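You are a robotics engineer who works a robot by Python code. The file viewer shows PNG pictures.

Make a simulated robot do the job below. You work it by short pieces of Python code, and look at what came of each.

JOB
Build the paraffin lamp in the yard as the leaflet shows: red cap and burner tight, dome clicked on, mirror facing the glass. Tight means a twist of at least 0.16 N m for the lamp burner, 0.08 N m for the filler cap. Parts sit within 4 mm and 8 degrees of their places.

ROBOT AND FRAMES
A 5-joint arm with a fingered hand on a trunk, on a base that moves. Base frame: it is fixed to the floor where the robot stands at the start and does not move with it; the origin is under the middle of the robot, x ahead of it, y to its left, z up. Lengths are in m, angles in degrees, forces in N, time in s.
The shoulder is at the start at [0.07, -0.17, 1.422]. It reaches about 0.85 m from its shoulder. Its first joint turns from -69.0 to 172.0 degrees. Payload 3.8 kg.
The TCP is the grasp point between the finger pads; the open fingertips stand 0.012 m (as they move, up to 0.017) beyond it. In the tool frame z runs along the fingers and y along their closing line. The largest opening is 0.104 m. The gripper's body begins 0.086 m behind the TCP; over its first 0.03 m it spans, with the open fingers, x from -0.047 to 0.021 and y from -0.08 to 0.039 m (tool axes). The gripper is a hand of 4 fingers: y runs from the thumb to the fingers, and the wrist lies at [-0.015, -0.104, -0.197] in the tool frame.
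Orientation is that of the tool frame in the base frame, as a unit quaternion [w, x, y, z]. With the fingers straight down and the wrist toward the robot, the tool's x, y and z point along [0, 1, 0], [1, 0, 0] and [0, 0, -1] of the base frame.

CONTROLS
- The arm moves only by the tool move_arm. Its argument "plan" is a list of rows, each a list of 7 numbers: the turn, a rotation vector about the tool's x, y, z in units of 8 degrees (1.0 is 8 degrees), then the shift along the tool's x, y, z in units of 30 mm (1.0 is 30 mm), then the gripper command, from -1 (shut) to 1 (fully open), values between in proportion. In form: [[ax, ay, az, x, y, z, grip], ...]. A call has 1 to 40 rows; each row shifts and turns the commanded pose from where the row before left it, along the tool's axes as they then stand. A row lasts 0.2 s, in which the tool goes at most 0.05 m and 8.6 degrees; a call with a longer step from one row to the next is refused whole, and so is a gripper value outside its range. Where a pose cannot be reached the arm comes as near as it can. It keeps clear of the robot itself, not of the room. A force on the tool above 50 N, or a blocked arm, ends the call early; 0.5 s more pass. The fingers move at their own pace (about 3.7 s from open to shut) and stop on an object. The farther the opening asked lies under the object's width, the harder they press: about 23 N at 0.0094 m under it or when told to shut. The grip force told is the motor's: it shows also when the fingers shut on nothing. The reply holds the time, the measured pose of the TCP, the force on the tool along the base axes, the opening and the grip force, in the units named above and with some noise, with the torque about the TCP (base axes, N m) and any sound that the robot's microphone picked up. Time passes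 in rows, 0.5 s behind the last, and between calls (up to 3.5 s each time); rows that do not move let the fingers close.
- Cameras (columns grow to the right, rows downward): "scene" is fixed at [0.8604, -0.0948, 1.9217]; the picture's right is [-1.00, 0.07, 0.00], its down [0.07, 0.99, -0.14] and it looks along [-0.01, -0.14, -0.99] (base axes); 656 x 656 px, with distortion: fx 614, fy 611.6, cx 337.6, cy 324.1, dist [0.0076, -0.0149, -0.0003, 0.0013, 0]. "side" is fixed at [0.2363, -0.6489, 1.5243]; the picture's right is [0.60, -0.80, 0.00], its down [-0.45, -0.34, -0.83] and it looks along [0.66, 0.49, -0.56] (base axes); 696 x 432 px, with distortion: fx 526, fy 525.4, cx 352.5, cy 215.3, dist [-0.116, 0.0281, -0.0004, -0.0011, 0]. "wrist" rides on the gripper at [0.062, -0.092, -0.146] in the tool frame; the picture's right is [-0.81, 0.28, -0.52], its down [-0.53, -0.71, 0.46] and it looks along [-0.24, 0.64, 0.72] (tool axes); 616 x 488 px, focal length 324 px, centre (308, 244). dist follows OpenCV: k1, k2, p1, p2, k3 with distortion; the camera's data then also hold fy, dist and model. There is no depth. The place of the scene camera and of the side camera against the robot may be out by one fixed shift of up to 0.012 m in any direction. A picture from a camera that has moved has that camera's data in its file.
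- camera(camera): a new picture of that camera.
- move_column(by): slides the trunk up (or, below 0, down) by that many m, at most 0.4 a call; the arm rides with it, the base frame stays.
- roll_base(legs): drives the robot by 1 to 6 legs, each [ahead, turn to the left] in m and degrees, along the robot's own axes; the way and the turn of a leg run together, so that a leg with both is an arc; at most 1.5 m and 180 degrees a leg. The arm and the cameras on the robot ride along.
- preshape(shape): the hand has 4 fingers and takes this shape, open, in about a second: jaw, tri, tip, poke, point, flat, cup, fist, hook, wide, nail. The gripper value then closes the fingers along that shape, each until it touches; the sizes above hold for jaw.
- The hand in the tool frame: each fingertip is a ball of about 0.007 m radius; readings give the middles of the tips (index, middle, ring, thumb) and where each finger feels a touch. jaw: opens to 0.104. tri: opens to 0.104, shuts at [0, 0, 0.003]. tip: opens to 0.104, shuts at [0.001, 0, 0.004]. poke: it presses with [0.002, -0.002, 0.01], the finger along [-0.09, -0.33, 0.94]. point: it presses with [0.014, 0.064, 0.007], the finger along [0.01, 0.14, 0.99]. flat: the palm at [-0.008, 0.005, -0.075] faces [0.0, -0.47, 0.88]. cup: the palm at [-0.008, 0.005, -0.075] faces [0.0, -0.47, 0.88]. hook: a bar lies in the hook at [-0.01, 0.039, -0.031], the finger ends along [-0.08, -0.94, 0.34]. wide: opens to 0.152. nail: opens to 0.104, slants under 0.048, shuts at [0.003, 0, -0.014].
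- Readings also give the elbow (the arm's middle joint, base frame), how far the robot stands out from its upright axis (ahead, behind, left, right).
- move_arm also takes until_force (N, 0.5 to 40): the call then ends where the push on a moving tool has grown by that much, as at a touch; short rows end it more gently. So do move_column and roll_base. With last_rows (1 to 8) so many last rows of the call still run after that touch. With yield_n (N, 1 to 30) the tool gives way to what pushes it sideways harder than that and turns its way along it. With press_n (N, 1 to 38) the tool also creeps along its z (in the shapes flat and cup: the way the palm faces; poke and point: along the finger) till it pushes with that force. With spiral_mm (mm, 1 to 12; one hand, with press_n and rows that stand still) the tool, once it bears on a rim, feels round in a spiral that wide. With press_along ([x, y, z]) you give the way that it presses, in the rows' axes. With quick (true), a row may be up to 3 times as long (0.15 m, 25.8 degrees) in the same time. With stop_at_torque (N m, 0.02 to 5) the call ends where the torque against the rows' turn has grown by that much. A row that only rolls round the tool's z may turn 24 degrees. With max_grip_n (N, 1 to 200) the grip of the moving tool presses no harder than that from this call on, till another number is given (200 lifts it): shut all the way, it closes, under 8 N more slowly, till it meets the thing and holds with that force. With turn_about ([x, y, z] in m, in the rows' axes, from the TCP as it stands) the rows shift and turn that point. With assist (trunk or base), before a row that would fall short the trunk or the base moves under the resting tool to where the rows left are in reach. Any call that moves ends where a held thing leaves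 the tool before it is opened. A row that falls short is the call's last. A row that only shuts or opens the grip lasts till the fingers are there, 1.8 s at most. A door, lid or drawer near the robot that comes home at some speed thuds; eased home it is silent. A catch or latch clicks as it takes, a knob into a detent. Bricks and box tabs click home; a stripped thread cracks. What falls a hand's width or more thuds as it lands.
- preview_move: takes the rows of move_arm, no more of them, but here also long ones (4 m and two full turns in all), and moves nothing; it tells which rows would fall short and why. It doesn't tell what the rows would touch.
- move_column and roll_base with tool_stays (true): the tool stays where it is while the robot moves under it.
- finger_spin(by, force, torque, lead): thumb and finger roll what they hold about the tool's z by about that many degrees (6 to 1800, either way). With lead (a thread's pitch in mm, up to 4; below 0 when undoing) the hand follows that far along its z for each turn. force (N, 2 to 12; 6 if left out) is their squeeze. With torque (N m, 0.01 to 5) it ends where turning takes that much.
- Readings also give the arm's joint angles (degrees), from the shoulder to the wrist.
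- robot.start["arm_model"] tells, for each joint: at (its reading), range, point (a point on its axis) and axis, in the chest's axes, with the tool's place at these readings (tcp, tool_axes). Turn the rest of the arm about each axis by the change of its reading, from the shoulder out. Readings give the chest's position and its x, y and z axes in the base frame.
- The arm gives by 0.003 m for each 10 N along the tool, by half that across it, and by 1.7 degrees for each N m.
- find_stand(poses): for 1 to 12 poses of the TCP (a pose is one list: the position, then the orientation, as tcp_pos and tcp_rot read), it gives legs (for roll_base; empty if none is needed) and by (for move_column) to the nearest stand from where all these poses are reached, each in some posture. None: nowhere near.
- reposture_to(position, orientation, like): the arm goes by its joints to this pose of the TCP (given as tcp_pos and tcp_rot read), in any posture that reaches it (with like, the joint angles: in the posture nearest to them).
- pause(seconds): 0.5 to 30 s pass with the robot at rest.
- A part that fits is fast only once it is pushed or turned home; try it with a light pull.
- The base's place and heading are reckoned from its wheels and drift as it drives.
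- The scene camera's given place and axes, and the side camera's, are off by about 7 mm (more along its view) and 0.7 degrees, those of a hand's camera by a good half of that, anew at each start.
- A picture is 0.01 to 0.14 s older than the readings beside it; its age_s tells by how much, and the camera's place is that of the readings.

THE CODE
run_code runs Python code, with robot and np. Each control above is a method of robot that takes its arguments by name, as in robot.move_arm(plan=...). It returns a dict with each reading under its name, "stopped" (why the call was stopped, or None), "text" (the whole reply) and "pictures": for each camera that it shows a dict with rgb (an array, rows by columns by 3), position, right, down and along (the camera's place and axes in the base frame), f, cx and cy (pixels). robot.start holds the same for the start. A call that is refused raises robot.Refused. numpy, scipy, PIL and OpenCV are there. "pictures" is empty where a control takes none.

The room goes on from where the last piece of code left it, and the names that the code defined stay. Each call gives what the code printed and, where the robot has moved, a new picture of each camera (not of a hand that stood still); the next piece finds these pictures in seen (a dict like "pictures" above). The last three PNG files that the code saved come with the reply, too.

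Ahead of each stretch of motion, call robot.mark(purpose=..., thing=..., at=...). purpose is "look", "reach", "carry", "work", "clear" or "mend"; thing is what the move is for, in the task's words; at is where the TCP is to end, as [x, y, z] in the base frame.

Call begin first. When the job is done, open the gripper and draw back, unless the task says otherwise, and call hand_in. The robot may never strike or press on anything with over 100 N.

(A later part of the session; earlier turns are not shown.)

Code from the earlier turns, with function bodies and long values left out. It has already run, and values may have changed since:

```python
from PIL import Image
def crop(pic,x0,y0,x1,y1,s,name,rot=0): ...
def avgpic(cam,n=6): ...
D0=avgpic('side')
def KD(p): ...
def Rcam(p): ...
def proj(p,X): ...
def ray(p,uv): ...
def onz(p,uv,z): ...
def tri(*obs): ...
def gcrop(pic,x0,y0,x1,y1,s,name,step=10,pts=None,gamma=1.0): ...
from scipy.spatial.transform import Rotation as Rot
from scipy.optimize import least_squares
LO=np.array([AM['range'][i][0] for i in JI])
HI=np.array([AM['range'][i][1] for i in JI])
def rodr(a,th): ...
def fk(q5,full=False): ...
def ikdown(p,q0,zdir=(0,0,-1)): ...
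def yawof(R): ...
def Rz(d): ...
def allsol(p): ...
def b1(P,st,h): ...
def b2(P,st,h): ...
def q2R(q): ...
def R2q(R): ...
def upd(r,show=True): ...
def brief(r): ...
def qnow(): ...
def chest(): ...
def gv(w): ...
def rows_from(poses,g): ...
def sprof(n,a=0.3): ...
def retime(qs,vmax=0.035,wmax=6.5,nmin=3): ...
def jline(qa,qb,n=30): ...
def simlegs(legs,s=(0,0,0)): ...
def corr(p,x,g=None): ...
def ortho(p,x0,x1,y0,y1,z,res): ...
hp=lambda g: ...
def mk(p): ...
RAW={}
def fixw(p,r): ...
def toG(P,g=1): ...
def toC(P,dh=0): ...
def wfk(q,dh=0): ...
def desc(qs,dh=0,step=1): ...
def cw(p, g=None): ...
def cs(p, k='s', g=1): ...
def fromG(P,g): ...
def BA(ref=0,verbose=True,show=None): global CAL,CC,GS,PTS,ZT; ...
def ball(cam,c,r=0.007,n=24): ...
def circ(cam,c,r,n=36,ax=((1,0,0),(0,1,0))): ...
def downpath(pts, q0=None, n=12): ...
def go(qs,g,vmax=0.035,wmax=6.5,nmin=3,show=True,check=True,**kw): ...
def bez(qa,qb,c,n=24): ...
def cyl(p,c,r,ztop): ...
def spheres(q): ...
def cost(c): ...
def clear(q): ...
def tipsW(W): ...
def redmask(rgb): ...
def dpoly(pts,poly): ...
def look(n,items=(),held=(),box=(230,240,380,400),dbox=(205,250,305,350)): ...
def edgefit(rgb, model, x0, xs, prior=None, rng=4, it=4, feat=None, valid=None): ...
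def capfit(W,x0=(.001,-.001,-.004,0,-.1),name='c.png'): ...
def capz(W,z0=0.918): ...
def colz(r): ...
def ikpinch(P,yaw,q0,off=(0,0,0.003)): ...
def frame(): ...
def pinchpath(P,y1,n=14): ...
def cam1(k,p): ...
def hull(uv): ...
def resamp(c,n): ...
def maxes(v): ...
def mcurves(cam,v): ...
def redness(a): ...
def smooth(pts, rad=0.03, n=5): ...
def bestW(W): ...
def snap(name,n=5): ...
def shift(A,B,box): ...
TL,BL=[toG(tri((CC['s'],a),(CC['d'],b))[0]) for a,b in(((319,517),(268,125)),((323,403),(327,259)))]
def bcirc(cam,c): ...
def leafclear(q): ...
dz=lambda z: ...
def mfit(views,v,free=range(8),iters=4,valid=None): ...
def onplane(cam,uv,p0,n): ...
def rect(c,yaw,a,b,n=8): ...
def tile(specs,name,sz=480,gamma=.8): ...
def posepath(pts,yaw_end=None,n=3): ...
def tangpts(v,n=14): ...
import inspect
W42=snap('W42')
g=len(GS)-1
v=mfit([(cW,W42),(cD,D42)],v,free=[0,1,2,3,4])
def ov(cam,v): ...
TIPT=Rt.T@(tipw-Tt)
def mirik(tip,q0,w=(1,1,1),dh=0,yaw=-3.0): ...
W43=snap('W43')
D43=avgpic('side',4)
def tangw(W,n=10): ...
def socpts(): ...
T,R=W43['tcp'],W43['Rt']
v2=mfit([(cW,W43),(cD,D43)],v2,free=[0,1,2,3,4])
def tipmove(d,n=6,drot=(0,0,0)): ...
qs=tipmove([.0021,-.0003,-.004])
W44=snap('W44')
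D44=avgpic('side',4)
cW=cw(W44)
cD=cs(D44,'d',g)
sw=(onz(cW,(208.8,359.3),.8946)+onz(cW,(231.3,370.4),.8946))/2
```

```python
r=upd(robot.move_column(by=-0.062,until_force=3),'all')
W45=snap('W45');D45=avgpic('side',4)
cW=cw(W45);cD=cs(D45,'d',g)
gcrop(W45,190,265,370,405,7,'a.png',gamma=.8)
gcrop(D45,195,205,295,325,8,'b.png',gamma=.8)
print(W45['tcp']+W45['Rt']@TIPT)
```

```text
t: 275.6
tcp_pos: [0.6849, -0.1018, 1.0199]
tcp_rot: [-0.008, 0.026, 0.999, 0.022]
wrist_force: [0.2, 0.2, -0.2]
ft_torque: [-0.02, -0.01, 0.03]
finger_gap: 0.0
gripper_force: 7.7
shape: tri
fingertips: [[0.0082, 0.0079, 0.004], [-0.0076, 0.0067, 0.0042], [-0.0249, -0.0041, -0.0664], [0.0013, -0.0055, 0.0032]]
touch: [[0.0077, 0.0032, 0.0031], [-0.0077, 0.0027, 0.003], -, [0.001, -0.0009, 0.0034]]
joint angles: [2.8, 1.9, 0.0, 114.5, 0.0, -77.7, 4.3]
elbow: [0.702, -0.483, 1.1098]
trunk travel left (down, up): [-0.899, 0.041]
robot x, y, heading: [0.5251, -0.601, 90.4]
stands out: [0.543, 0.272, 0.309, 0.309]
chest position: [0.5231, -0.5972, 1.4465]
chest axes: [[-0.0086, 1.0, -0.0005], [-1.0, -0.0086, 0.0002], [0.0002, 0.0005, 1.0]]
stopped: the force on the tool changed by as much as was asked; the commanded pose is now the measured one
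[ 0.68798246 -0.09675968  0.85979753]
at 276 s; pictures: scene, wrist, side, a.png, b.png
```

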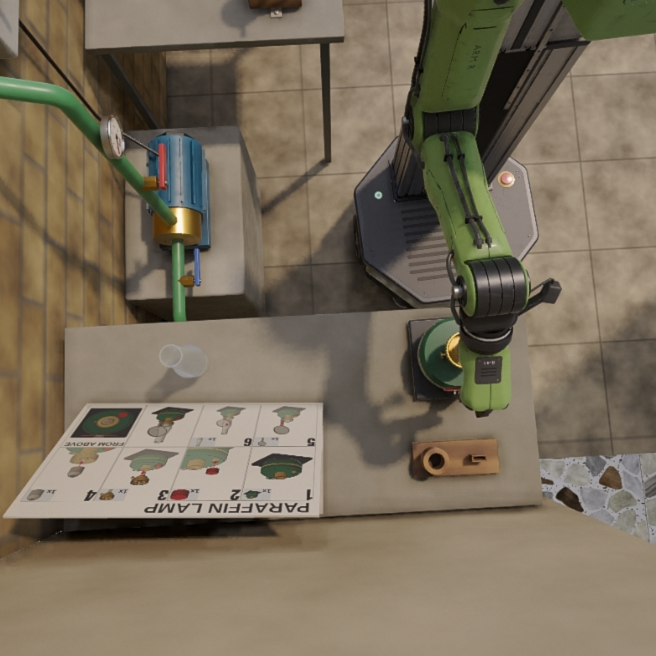

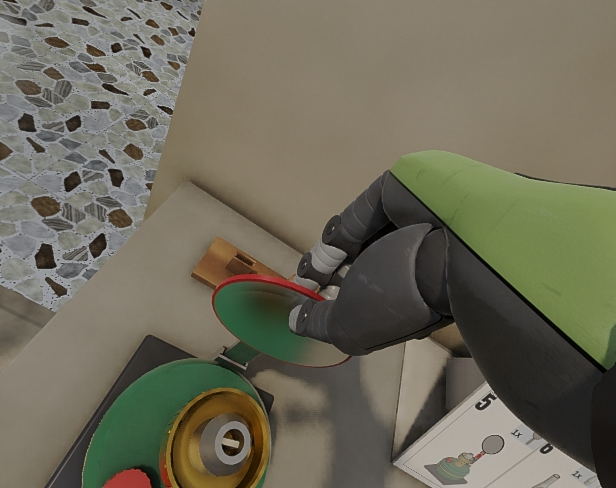

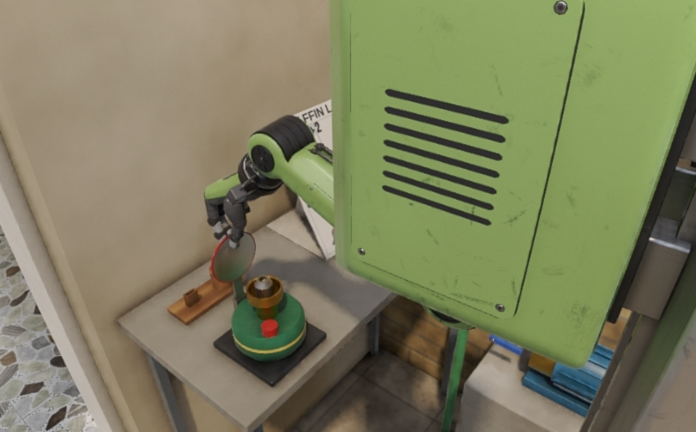

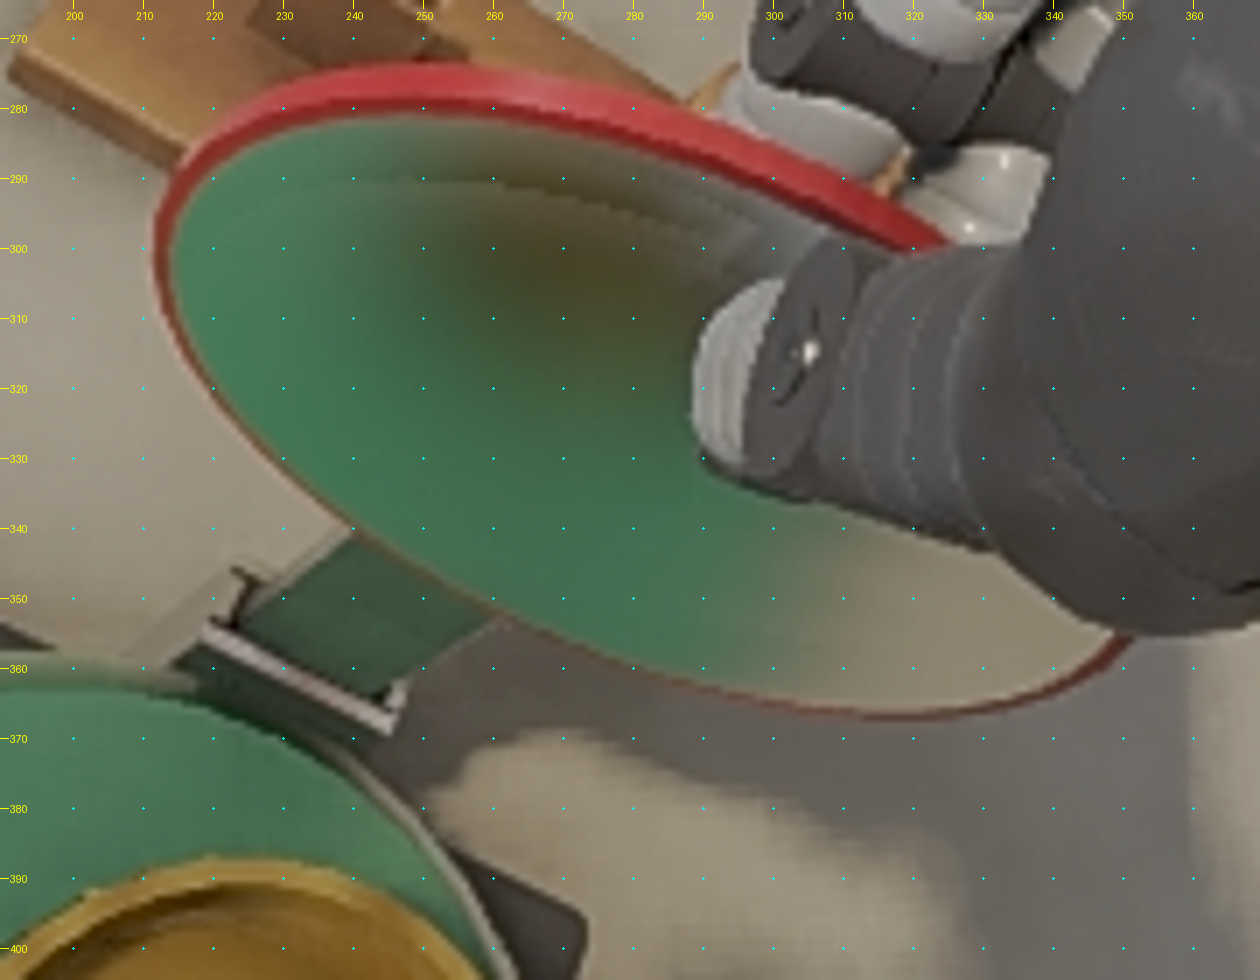

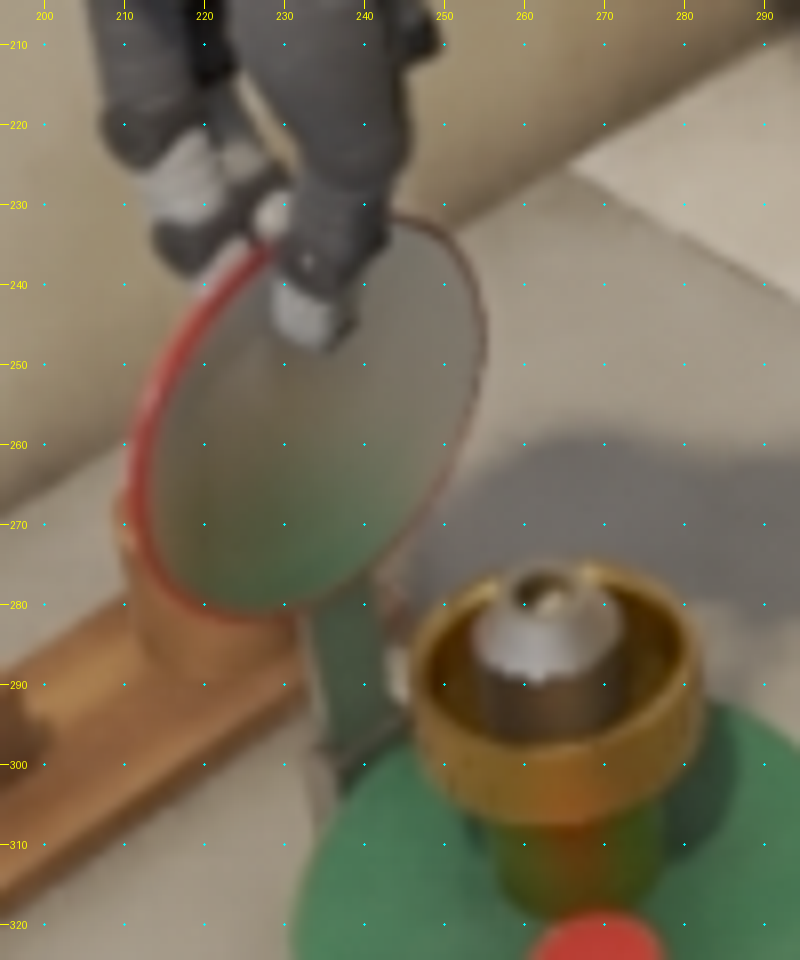

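```python
S45=avgpic('scene',8)
im=Image.fromarray(S45['rgb']).crop((60,395,330,520)).rotate(180).resize((1350,625),Image.LANCZOS);im.save('a.png')
im=Image.fromarray(D0['rgb']).crop((270,20,520,270)).resize((1250,1250),Image.LANCZOS);im.save('b.png')
print(list(RAW.keys()))
T,R=W45['tcp'],W45['Rt'];v2=v.copy();v2[:3]=T+R@(W42['Rt'].T@(v[:3]-W42['tcp']));v2[3]=-3;v2[4]=0.3
v2=mfit([(cW,W45),(cD,D45)],v2,free=[0,1,2,3,4])
```

```text
['w3', 'w4', 'w5', 'w6', 'w7', 'w8', 'dw8', 'w9', 'dw9', 'wa', 'w10', 'dw10', 'w11', 'dw11', 'w12', 'dw12', 'w13', 'dw13', 'w14', 'dw14', 'w15', 'dw15', 'w16', 'dw16', 'w17', 'dw17', 'w18', 'dw18', 'w19', 'w20', 'dw20', 'w21', 'dw21', 'w22', 'w23', 'dw23', 'w24', 'dw24', 'w25', 'dw25', 'w26', 'dw26', 'w27', 'dw27', 'w28', 'w29', 'dw29', 'w30', 'dw30', 'w31', 'dw31', 'w32', 'w33', 'dw33', 'w34', 'dw34', 'w35', 'dw35', 'w36', 'dw36', 'w37', 'dw37', 'w38', 'dw38', 'w39', 'dw39', 'w40', 'w41', 'W42', 'W43', 'W44', 'W45']
[ 0.6849 -0.1014  0.9875 -3.7671  1.1012  0.0458  0.0025  0.0437] 0.48 [26, 20]
at 276 s; pictures: a.png, b.png
```

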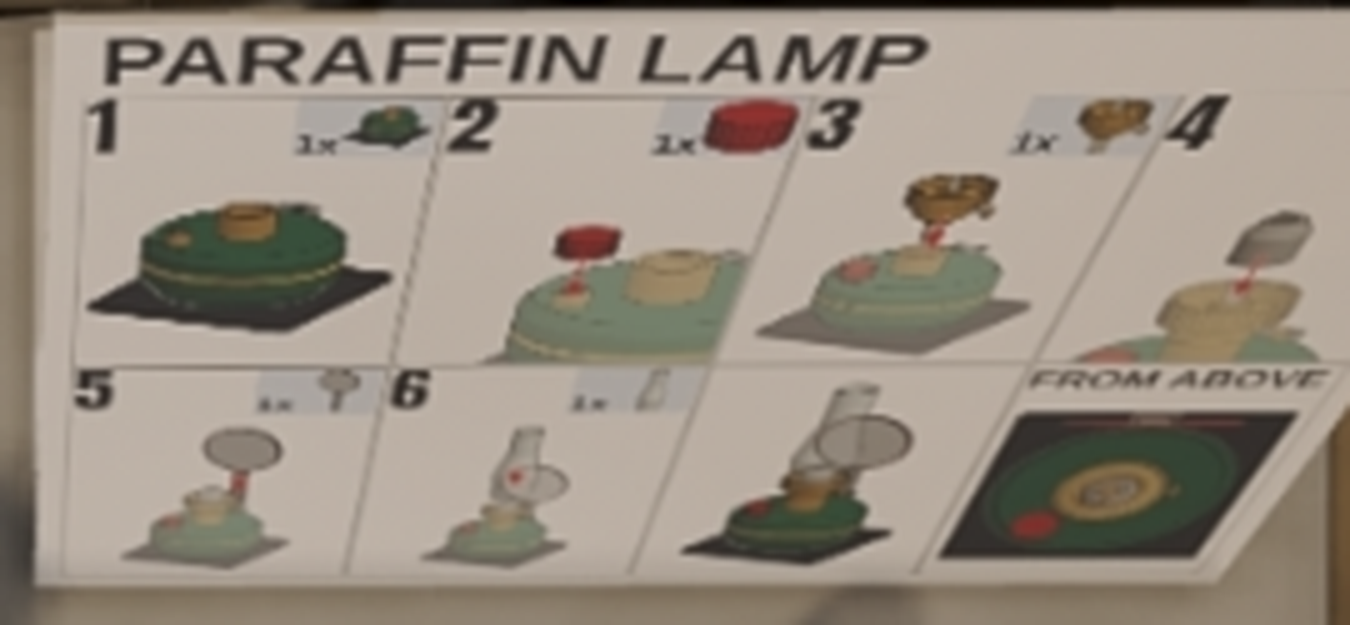

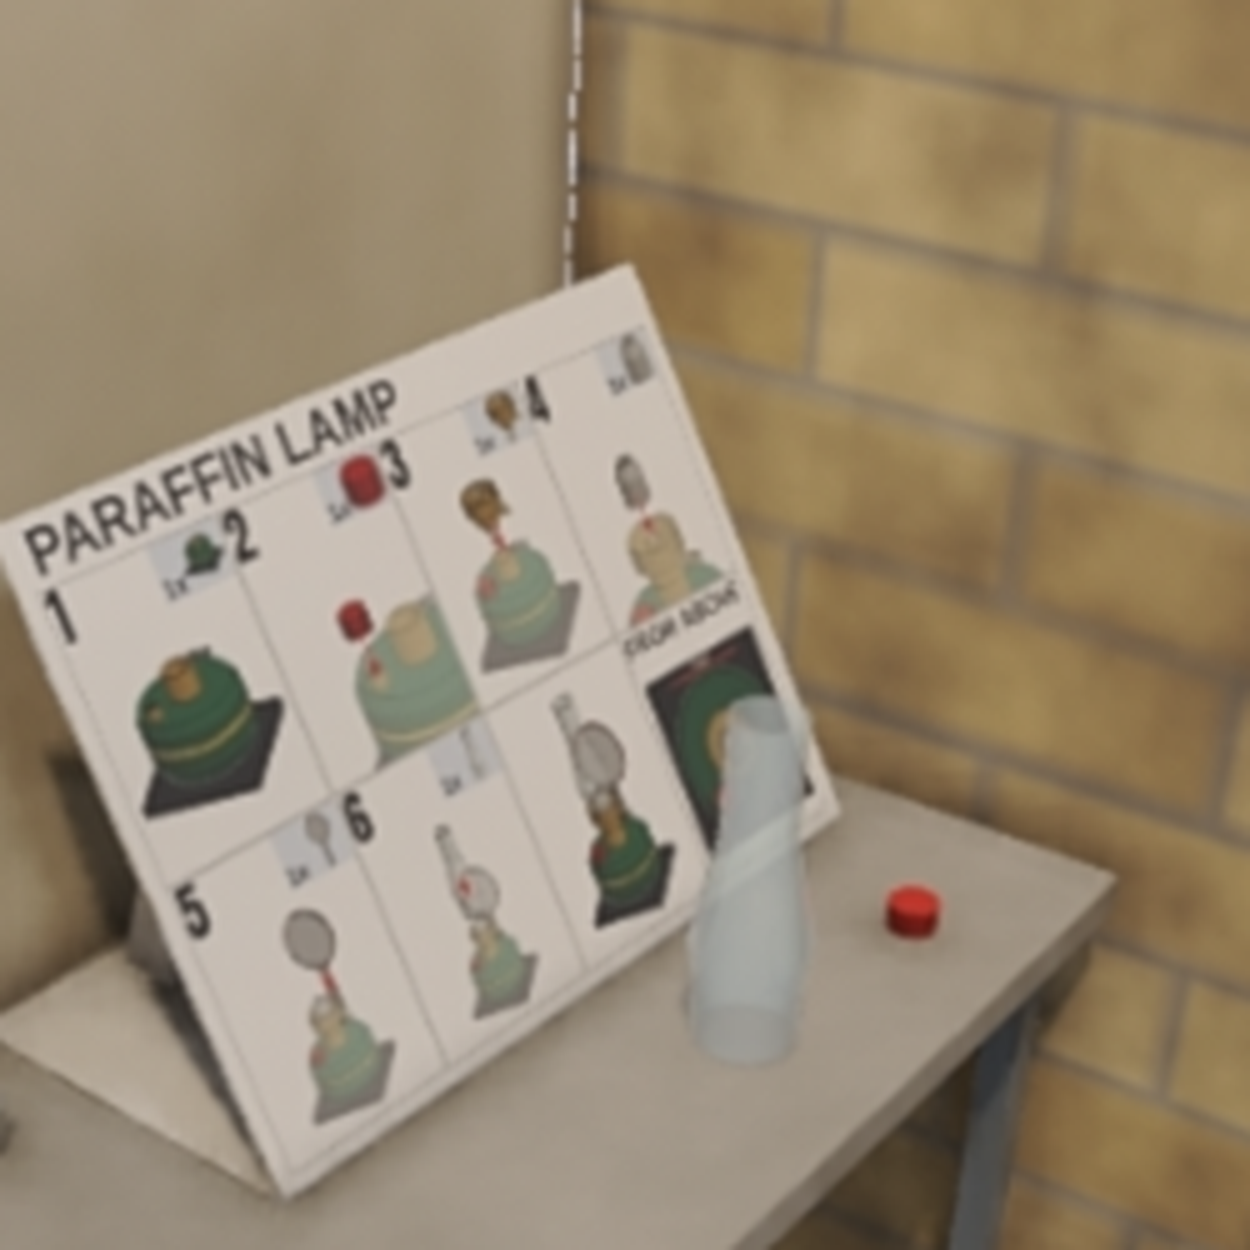

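```python
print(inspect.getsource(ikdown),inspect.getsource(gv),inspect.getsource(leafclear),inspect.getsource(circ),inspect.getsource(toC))
for dh in(0,.04):
    print('dh',dh);q=qnow();qs=[]
    for P in [(.686,-.102,1.06),(.75,-.12,1.07),(.8,-.135,1.07),(.85,-.15,1.07),(.9,-.16,1.06),(.95,-.17,1.06),(1.0,-.18,1.06),(1.05,-.19,1.05),(1.1,-.2,1.05),(1.141,-.207,1.03),(1.141,-.207,.965),(1.141,-.207,1.05),(1.05,-.22,1.1),(.95,-.22,1.13),(.85,-.2,1.14),(.78,-.18,1.14),(.72,-.17,1.14),(.684,-.1636,1.135),(.684,-.1636,1.08)]:
        q,e=ikdown(toC(np.array(P),dh),q);qs.append(q)
        if e>.005: print('bad',P,e)
    desc(qs,dh)
cS=cs(S45,'s',g)
gcrop(S45,145,330,225,395,14,'a.png',step=5,pts=np.vstack([circ(cS,[1.141,-.207,.9857],.0175),circ(cS,[1.141,-.207,.8195],.0235)]))
cD0=cs(D0,'d',g)
gcrop(D0,390,150,450,245,11,'b.png',step=5,pts=np.vstack([circ(cD0,[1.141,-.207,.9857],.0175),circ(cD0,[1.141,-.207,.8195],.0235)]))
```

```text
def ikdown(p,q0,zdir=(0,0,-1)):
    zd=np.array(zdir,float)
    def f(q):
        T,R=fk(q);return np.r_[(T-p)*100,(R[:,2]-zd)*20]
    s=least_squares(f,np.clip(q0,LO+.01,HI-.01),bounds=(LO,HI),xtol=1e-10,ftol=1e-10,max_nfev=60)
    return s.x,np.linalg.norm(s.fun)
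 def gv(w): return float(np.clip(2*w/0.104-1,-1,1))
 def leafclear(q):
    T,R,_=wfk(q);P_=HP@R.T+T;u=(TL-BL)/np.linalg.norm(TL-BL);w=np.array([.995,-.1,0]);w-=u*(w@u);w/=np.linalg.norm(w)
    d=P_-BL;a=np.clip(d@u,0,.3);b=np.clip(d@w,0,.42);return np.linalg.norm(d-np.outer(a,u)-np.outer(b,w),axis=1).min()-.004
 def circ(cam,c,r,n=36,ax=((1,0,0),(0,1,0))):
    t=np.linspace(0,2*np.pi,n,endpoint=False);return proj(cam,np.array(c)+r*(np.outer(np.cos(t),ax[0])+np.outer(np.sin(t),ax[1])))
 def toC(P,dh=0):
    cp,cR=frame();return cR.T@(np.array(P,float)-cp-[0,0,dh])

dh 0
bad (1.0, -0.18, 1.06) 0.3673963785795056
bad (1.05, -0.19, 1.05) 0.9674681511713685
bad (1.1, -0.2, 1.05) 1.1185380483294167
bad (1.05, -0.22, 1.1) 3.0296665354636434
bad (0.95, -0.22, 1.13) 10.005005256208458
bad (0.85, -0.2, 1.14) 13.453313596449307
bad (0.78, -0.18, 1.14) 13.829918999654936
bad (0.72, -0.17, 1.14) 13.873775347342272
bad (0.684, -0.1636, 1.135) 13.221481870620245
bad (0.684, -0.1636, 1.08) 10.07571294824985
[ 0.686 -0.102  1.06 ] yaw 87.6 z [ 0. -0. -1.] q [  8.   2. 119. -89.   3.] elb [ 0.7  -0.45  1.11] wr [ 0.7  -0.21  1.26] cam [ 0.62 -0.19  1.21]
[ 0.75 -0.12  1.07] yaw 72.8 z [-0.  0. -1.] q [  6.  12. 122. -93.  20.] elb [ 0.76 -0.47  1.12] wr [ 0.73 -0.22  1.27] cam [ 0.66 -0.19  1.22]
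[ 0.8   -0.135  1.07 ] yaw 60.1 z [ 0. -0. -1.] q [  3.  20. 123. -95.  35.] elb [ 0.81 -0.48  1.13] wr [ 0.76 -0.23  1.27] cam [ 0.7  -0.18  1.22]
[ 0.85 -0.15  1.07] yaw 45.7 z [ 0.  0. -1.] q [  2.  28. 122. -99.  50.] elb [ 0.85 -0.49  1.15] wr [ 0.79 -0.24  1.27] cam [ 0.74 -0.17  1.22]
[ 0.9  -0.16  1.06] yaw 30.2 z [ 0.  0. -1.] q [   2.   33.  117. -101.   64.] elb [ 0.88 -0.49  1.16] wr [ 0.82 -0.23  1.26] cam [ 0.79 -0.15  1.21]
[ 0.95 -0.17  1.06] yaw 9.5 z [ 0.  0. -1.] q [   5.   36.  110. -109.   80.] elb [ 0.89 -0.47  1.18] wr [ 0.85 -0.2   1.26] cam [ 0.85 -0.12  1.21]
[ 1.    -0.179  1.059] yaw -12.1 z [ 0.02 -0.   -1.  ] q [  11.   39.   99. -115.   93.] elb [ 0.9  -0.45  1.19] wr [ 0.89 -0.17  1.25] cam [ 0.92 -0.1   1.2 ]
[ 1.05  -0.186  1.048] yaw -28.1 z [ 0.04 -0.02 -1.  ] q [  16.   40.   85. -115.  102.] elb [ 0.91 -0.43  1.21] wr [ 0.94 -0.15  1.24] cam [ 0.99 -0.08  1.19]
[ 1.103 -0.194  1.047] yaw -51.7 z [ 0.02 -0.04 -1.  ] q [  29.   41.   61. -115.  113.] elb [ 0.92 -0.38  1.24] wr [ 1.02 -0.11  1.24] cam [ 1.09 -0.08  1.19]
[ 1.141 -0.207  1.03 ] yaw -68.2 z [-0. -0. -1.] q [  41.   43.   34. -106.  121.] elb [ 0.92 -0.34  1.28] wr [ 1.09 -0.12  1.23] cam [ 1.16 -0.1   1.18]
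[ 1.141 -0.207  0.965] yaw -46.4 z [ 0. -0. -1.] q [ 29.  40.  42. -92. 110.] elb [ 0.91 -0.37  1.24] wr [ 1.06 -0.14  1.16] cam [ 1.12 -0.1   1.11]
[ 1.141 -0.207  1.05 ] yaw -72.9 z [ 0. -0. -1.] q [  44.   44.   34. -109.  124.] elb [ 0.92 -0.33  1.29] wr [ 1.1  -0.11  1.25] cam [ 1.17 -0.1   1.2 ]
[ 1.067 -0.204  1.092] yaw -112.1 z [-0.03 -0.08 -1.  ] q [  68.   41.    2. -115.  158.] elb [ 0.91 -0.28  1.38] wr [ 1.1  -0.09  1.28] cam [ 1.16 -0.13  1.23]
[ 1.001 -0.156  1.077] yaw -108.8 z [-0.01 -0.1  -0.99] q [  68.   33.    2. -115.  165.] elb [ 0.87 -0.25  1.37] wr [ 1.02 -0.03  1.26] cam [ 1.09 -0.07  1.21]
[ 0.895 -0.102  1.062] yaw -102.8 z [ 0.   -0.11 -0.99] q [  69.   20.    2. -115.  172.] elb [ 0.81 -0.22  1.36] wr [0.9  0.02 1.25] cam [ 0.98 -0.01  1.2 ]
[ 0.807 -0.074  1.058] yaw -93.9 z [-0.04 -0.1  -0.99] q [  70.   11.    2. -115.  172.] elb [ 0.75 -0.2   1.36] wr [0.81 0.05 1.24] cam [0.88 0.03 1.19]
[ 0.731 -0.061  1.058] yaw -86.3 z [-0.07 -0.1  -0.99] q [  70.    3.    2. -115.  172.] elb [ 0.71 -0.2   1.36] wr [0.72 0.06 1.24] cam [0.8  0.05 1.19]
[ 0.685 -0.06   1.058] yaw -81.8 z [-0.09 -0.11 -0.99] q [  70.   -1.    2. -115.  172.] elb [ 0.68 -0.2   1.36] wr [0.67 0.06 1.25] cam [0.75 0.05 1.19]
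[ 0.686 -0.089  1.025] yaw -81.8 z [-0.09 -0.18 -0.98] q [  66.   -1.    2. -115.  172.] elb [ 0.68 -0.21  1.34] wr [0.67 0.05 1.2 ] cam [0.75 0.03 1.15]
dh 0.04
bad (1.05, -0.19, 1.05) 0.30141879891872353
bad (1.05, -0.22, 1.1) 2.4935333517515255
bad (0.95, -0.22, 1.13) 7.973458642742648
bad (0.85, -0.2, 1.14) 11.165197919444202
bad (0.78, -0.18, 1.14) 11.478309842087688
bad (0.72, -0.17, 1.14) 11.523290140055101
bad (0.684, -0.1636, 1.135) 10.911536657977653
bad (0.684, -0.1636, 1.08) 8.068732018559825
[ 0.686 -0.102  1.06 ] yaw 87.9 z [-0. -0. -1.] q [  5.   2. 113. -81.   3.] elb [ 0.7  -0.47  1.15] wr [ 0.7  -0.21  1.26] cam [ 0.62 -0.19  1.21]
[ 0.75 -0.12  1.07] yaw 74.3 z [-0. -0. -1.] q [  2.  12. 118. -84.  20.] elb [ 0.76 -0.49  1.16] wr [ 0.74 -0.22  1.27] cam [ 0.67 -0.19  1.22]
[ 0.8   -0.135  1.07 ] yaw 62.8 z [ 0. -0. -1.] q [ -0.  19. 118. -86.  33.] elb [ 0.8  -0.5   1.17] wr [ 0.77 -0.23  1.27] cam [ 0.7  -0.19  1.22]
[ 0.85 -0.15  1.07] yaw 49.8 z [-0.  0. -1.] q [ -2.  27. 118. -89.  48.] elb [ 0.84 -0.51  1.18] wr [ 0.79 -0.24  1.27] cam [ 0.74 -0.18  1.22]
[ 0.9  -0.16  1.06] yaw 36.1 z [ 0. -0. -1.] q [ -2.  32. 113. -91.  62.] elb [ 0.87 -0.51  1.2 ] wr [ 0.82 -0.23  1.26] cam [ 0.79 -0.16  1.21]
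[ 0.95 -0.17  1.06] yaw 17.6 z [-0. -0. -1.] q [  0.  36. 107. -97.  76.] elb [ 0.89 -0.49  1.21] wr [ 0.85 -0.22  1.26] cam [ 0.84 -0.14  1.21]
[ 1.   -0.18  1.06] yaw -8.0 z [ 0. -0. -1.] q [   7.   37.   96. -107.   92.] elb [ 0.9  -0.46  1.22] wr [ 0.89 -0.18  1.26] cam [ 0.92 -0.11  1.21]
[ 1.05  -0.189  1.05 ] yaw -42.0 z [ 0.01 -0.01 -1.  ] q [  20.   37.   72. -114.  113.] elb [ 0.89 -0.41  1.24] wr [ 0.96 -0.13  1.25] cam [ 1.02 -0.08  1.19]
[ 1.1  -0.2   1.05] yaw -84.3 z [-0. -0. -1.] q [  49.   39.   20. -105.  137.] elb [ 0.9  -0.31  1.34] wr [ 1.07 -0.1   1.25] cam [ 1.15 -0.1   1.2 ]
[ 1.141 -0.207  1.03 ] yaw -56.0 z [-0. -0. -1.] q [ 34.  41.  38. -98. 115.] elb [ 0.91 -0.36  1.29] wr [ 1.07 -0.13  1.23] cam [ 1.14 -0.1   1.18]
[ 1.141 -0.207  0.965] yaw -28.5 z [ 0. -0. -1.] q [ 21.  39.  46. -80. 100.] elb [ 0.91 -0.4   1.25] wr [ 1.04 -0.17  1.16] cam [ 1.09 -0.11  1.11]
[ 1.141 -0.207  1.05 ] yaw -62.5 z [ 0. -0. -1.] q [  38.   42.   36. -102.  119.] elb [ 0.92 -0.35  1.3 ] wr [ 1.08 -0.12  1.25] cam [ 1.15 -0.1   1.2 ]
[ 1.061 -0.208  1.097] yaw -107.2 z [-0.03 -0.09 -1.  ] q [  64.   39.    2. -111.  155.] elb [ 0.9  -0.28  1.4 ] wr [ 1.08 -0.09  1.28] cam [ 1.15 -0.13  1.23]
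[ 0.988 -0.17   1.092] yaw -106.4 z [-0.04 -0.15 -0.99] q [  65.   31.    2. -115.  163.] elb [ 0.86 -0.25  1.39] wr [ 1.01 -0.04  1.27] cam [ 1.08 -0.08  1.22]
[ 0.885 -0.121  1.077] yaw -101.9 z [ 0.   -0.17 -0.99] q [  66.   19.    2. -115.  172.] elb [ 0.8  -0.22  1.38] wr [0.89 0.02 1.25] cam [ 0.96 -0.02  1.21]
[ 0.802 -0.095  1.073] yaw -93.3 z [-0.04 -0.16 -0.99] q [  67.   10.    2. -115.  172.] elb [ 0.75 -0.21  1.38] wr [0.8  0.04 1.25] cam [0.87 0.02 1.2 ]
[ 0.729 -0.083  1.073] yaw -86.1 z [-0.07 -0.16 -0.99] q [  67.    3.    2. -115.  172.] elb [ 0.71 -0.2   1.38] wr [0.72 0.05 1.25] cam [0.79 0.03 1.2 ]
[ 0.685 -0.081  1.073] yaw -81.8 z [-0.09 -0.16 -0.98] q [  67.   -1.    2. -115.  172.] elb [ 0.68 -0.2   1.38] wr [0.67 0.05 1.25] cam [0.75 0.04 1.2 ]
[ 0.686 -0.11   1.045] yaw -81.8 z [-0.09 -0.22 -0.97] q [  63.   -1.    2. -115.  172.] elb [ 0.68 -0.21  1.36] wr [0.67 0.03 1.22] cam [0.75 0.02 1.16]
at 276 s; pictures: a.png, b.png
```

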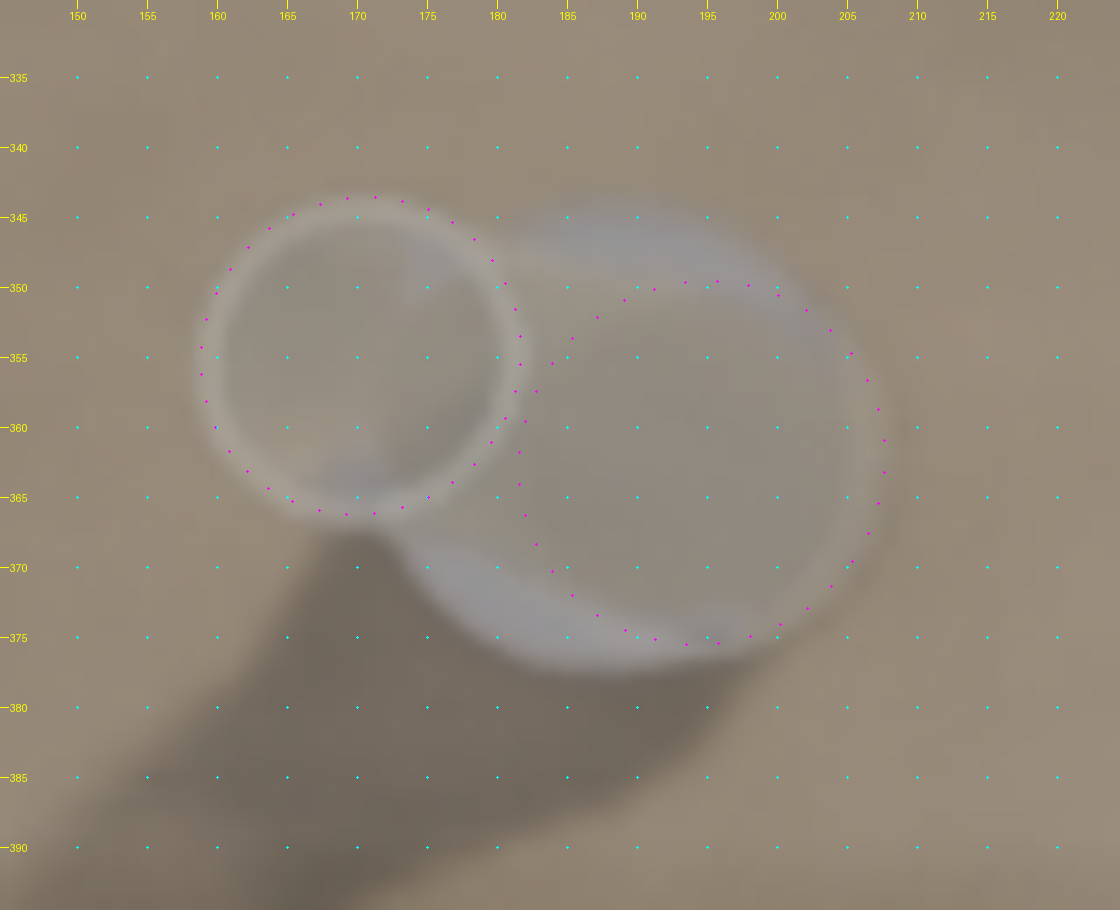

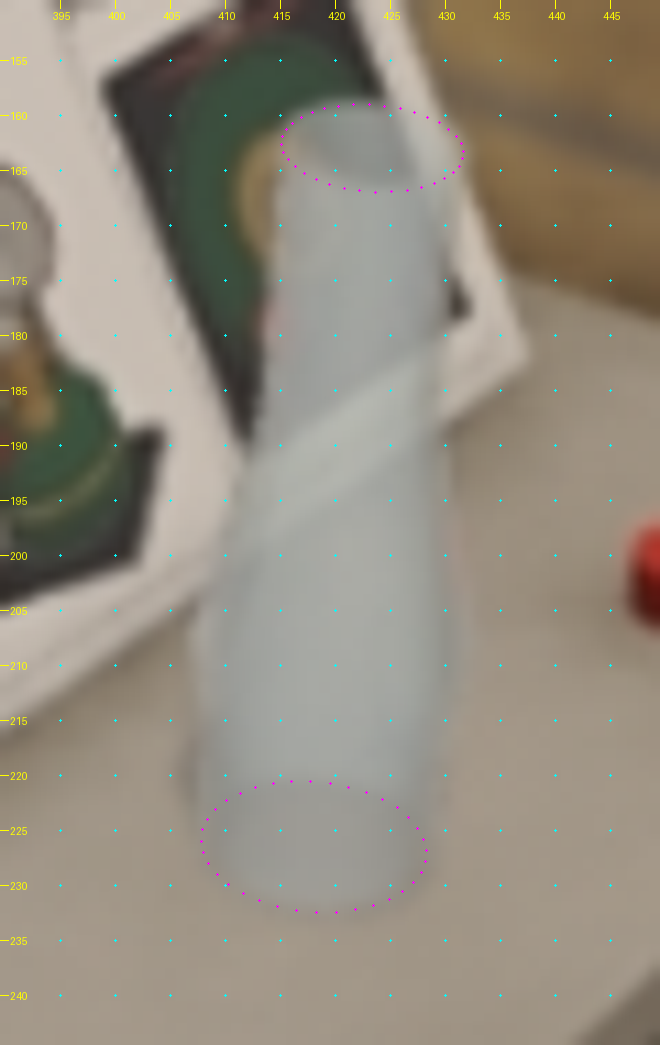

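```python
dh=.039
qg,e=ikdown(toC(np.array([1.141,-.207,.968]),dh),np.array([21,39,46,-80,100.]))
q=qg;qs=[]
for P in [(1.141,-.207,.968),(1.141,-.207,.99),(1.1,-.205,1.0),(1.05,-.2,1.005),(1.0,-.195,1.015),(.95,-.185,1.035),(.9,-.175,1.065),(.85,-.168,1.10),(.8,-.165,1.125),(.75,-.164,1.135),(.684,-.1636,1.135),(.684,-.1636,1.08)]:
    q,e=ikdown(toC(np.array(P),dh),q);qs.append(q)
    if e>.005: print('bad',P,e)
desc(qs,dh)
print(BL,TL)
qa,e=ikdown(toC(np.array([1.141,-.207,1.015]),dh),qg)
desc(jline(qnow(),qa,10),dh)
```

```text
bad (1.05, -0.2, 1.005) 0.034918287345878395
bad (1.0, -0.195, 1.015) 1.696759661860988
bad (0.95, -0.185, 1.035) 3.25209387186288
bad (0.9, -0.175, 1.065) 4.886315972296958
bad (0.85, -0.168, 1.1) 6.919536026806055
bad (0.8, -0.165, 1.125) 9.179085903995828
bad (0.75, -0.164, 1.135) 10.529202139314076
bad (0.684, -0.1636, 1.135) 10.968165742974385
bad (0.684, -0.1636, 1.08) 8.112841604859371
[ 1.141 -0.207  0.968] yaw -30.4 z [ 0.  0. -1.] q [ 22.  40.  46. -82. 101.] elb [ 0.91 -0.4   1.25] wr [ 1.04 -0.17  1.17] cam [ 1.09 -0.11  1.11]
[ 1.141 -0.207  0.99 ] yaw -40.5 z [-0.  0. -1.] q [ 26.  40.  44. -89. 107.] elb [ 0.91 -0.38  1.27] wr [ 1.05 -0.15  1.19] cam [ 1.11 -0.1   1.14]
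[ 1.1   -0.205  1.   ] yaw -65.8 z [ 0. -0. -1.] q [  36.   37.   33. -100.  126.] elb [ 0.89 -0.34  1.28] wr [ 1.04 -0.12  1.2 ] cam [ 1.12 -0.1   1.15]
[ 1.05  -0.2    1.005] yaw -92.4 z [-0. -0. -1.] q [ 56.  34.   2. -95. 148.] elb [ 0.88 -0.28  1.35] wr [ 1.04 -0.09  1.2 ] cam [ 1.12 -0.11  1.15]
[ 1.006 -0.187  1.011] yaw -96.2 z [-0.01 -0.07 -1.  ] q [  57.   30.    2. -101.  155.] elb [ 0.86 -0.26  1.35] wr [ 1.   -0.07  1.2 ] cam [ 1.08 -0.09  1.15]
[ 0.96  -0.168  1.027] yaw -98.8 z [-0.02 -0.12 -0.99] q [  59.   26.    2. -107.  161.] elb [ 0.84 -0.25  1.36] wr [ 0.96 -0.04  1.21] cam [ 1.04 -0.07  1.16]
[ 0.913 -0.148  1.053] yaw -100.4 z [-0.03 -0.18 -0.98] q [  63.   22.    2. -113.  167.] elb [ 0.82 -0.23  1.37] wr [ 0.92 -0.01  1.23] cam [ 0.99 -0.04  1.18]
[ 0.868 -0.121  1.069] yaw -100.0 z [-0.01 -0.18 -0.98] q [  65.   17.    2. -115.  172.] elb [ 0.79 -0.22  1.38] wr [0.87 0.02 1.24] cam [ 0.95 -0.02  1.2 ]
[ 0.82  -0.098  1.075] yaw -95.1 z [-0.03 -0.15 -0.99] q [  67.   12.    2. -115.  172.] elb [ 0.76 -0.21  1.38] wr [0.82 0.04 1.25] cam [0.89 0.01 1.2 ]
[ 0.764 -0.085  1.075] yaw -89.6 z [-0.05 -0.15 -0.99] q [  67.    7.    2. -115.  172.] elb [ 0.73 -0.21  1.38] wr [0.76 0.05 1.26] cam [0.83 0.03 1.2 ]
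[ 0.685 -0.081  1.073] yaw -81.8 z [-0.09 -0.16 -0.98] q [  67.   -1.    2. -115.  172.] elb [ 0.68 -0.2   1.38] wr [0.67 0.05 1.25] cam [0.75 0.04 1.2 ]
[ 0.686 -0.109  1.044] yaw -81.8 z [-0.09 -0.22 -0.97] q [  63.   -1.    2. -115.  172.] elb [ 0.68 -0.21  1.36] wr [0.67 0.03 1.22] cam [0.75 0.02 1.16]
[ 0.92070795 -0.10820423  0.82612229] [0.9393632  0.04232616 1.08606671]
[ 0.685 -0.102  1.059] yaw 87.1 z [-0.01  0.05 -1.  ] q [  3.   2. 114. -78.   4.] elb [ 0.7  -0.48  1.15] wr [ 0.7  -0.22  1.25] cam [ 0.62 -0.2   1.2 ]
[ 0.718 -0.096  1.029] yaw 76.4 z [-0.06 -0.06 -1.  ] q [  6.   6. 106. -80.  16.] elb [ 0.73 -0.46  1.15] wr [ 0.72 -0.19  1.23] cam [ 0.64 -0.16  1.18]
[ 0.758 -0.091  1.005] yaw 63.9 z [-0.11 -0.13 -0.99] q [  9.  11.  98. -82.  28.] elb [ 0.75 -0.45  1.16] wr [ 0.75 -0.17  1.22] cam [ 0.68 -0.13  1.17]
[ 0.806 -0.09   0.987] yaw 49.7 z [-0.16 -0.17 -0.97] q [ 12.  15.  90. -83.  40.] elb [ 0.78 -0.43  1.17] wr [ 0.78 -0.14  1.2 ] cam [ 0.72 -0.09  1.15]
[ 0.86  -0.093  0.975] yaw 34.1 z [-0.19 -0.17 -0.97] q [ 16.  19.  81. -85.  52.] elb [ 0.8  -0.41  1.18] wr [ 0.82 -0.13  1.19] cam [ 0.78 -0.07  1.14]
[ 0.917 -0.102  0.971] yaw 17.6 z [-0.21 -0.15 -0.97] q [ 19.  23.  73. -87.  64.] elb [ 0.83 -0.4   1.2 ] wr [ 0.87 -0.12  1.19] cam [ 0.84 -0.05  1.13]
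[ 0.976 -0.116  0.973] yaw 0.6 z [-0.2  -0.11 -0.97] q [ 22.  28.  65. -89.  76.] elb [ 0.85 -0.39  1.22] wr [ 0.91 -0.11  1.19] cam [ 0.91 -0.04  1.13]
[ 1.035 -0.138  0.982] yaw -16.4 z [-0.16 -0.06 -0.98] q [ 25.  32.  57. -91.  88.] elb [ 0.87 -0.38  1.24] wr [ 0.96 -0.11  1.19] cam [ 0.99 -0.04  1.13]
[ 1.091 -0.168  0.996] yaw -33.5 z [-0.09 -0.02 -1.  ] q [ 28.  36.  48. -93. 100.] elb [ 0.89 -0.37  1.26] wr [ 1.01 -0.12  1.2 ] cam [ 1.06 -0.06  1.14]
[ 1.141 -0.207  1.015] yaw -50.8 z [-0.  0. -1.] q [ 31.  41.  40. -95. 112.] elb [ 0.91 -0.37  1.28] wr [ 1.06 -0.14  1.21] cam [ 1.13 -0.1   1.16]
at 276 s; pictures: none, as the robot has not moved
```

```python
def ikyaw(P,yaw,q0,dh=0):
    def f(q):
        T,R,_=wfk(q,dh);return np.r_[(T-P)*1000,((yawof(R)-yaw+180)%360-180)*5,R[:2,2]*10]
    s=least_squares(f,np.clip(q0,LO+.01,HI-.01),bounds=(LO,HI),max_nfev=40);T,R,_=wfk(s.x,dh)
    return s.x,np.degrees(np.arccos(-R[2,2]))*np.sign(R[2,0]),np.linalg.norm(T-P)
for P in [(1.141,-.207,.968),(1.141,-.207,.99),(1.1,-.205,.99),(1.05,-.2,.99),(1.0,-.195,.99),(1.0,-.195,1.02),(.95,-.185,1.0),(.95,-.185,1.035),(.9,-.175,1.065),(.85,-.168,1.10),(.8,-.165,1.125),(.75,-.164,1.135),(.684,-.1636,1.135)]:
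    q=np.array([5,30,90,-70,20.]);o=[]
    for yaw in range(90,-61,-15):
        q,t,e=ikyaw(np.array(P),yaw,q,dh);o.append('%d:%.1f%s'%(yaw,t,'!' if e>.001 or q[3]<-114 else ''))
    print(P,' '.join(o))
```

```text
(1.141, -0.207, 0.968) 90:-28.0 75:-21.7 60:-17.3 45:-14.3 30:-11.5 15:-8.5 0:-5.5 -15:-2.6 -30:-0.1 -45:2.6 -60:6.4
(1.141, -0.207, 0.99) 90:-26.2 75:-20.7 60:-17.2 45:-15.1 30:-13.1 15:-10.3 0:-7.2 -15:-4.3 -30:-1.7 -45:0.7 -60:3.8
(1.1, -0.205, 0.99) 90:-23.1 75:-18.2 60:-15.2 45:-13.2 30:-11.0 15:-8.2 0:-5.4 -15:-3.1 -30:-1.4 -45:-0.5 -60:0.2
(1.05, -0.2, 0.99) 90:-21.0 75:-16.5 60:-13.5 45:-10.9 30:-7.9 15:-4.9 0:-2.3 -15:-0.5 -30:0.4 -45:-0.2 -60:0.9
(1.0, -0.195, 0.99) 90:-20.1 75:-15.5 60:-11.8 45:-8.0 30:-4.2 15:-1.0 0:1.5 -15:3.0 -30:-3.2 -45:-2.2 -60:0.1!
(1.0, -0.195, 1.02) 90:-17.4 75:-14.6 60:-12.8 45:-10.0 30:-6.4 15:-3.0 0:-0.3 -15:1.4 -30:-1.9 -45:3.3! -60:15.4!
(0.95, -0.185, 1.0) 90:-20.2 75:-15.0 60:-9.9 45:-4.9 30:-0.4 15:3.2 0:5.6 -15:6.9 -30:-6.7 -45:6.0! -60:14.5!
(0.95, -0.185, 1.035) 90:-18.2 75:-15.3 60:-11.8 45:-7.2 30:-2.7 15:1.1 0:3.9 -15:5.4 -30:7.1! -45:16.5! -60:26.0!
(0.9, -0.175, 1.065) 90:-19.6 75:-16.1 60:-10.2 45:-4.2 30:1.1 15:5.3 0:8.2 -15:12.0! -30:20.5! -45:29.2! -60:36.9!
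(0.85, -0.168, 1.1) 90:-22.1 75:-14.7 60:-6.9 45:0.0 30:5.9 15:10.2! 0:16.3! -15:24.9! -30:33.5! -45:40.8! -60:46.5!
(0.8, -0.165, 1.125) 90:-19.0 75:-9.7 60:-1.3 45:6.1 30:12.0! 15:18.9! 0:27.4! -15:35.8! -30:43.2! -45:48.8! -60:52.7!
(0.75, -0.164, 1.135) 90:-11.9 75:-2.6 60:6.0 45:13.5 30:20.1! 15:28.0! 0:36.0! -15:43.2! -30:48.9! -45:52.9! -60:55.4!
(0.684, -0.1636, 1.135) 90:-1.4 75:8.0 60:16.9 45:24.2! 30:31.0! 15:38.0! 0:44.4! -15:49.4! -30:53.0! -45:55.4! -60:56.9!
at 276 s; pictures: none, as the robot has not moved
```

```python
robot.mark(purpose="clear",thing="mirror",at=[0.685,-0.102,1.059])
r=upd(robot.move_arm(plan=[[0,0,0,0,0,0,gv(.026)]]),'all')
r=upd(robot.move_column(by=0.039),'all')
W46=snap('W46');D46=avgpic('side',4)
cW=cw(W46);cD=cs(D46,'d',g)
v3=mfit([(cW,W46),(cD,D46)],v2,free=[0,1,2,3,4])
gcrop(W46,150,280,350,440,6,'a.png',gamma=.8,pts=ov(cW,v3))
gcrop(D46,195,185,295,325,7,'b.png',gamma=.8,pts=ov(cD,v3))
```

```text
t: 277.0
tcp_pos: [0.6848, -0.1022, 1.0199]
tcp_rot: [-0.008, 0.026, 0.999, 0.023]
wrist_force: [0.5, -0.4, -0.3]
mean force: [0.36, 0.2, 0.01]
ft_torque: [0.02, 0.02, -0.01]
finger_gap: 0.0236
gripper_force: 0.0
shape: tri
fingertips: [[0.0081, 0.0209, 0.0038], [-0.0076, 0.0202, 0.0039], [-0.0256, -0.0073, -0.0556], [-0.0002, -0.0209, 0.0033]]
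joint angles: [2.8, 1.9, 0.0, 114.5, 0.0, -77.7, 4.3]
elbow: [0.702, -0.483, 1.1098]
joints allow a turn about the tool's z of: [0.0, 0.0]
trunk travel left (down, up): [-0.899, 0.041]
robot x, y, heading: [0.5251, -0.601, 90.4]
stands out: [0.552, 0.272, 0.309, 0.309]
chest position: [0.5236, -0.5986, 1.4466]
chest axes: [[-0.0086, 1.0, 0.0], [-1.0, -0.0086, 0.0001], [0.0001, 0.0, 1.0]]
t: 278.1
tcp_pos: [0.6855, -0.1015, 1.0584]
tcp_rot: [-0.008, 0.026, 0.999, 0.023]
wrist_force: [0.1, -0.1, 0.0]
ft_torque: [0.02, -0.01, -0.01]
finger_gap: 0.0241
gripper_force: 0.1
shape: tri
fingertips: [[0.0081, 0.0209, 0.0038], [-0.0076, 0.0202, 0.0039], [-0.0256, -0.0073, -0.0556], [-0.0002, -0.0209, 0.0033]]
joint angles: [2.7, 1.9, 0.0, 114.4, 0.0, -77.6, 4.4]
elbow: [0.7013, -0.4818, 1.1471]
trunk travel left (down, up): [-0.938, 0.002]
robot x, y, heading: [0.5251, -0.601, 90.4]
stands out: [0.552, 0.272, 0.309, 0.309]
chest position: [0.5233, -0.5977, 1.485]
chest axes: [[-0.0086, 1.0, -0.0002], [-1.0, -0.0086, 0.0003], [0.0003, 0.0002, 1.0]]
[ 0.6866 -0.1034  0.988  -2.8593  1.939   0.0458  0.0025  0.0437] 0.45 [25, 24]
at 278 s; pictures: scene, wrist, side, a.png, b.png
```

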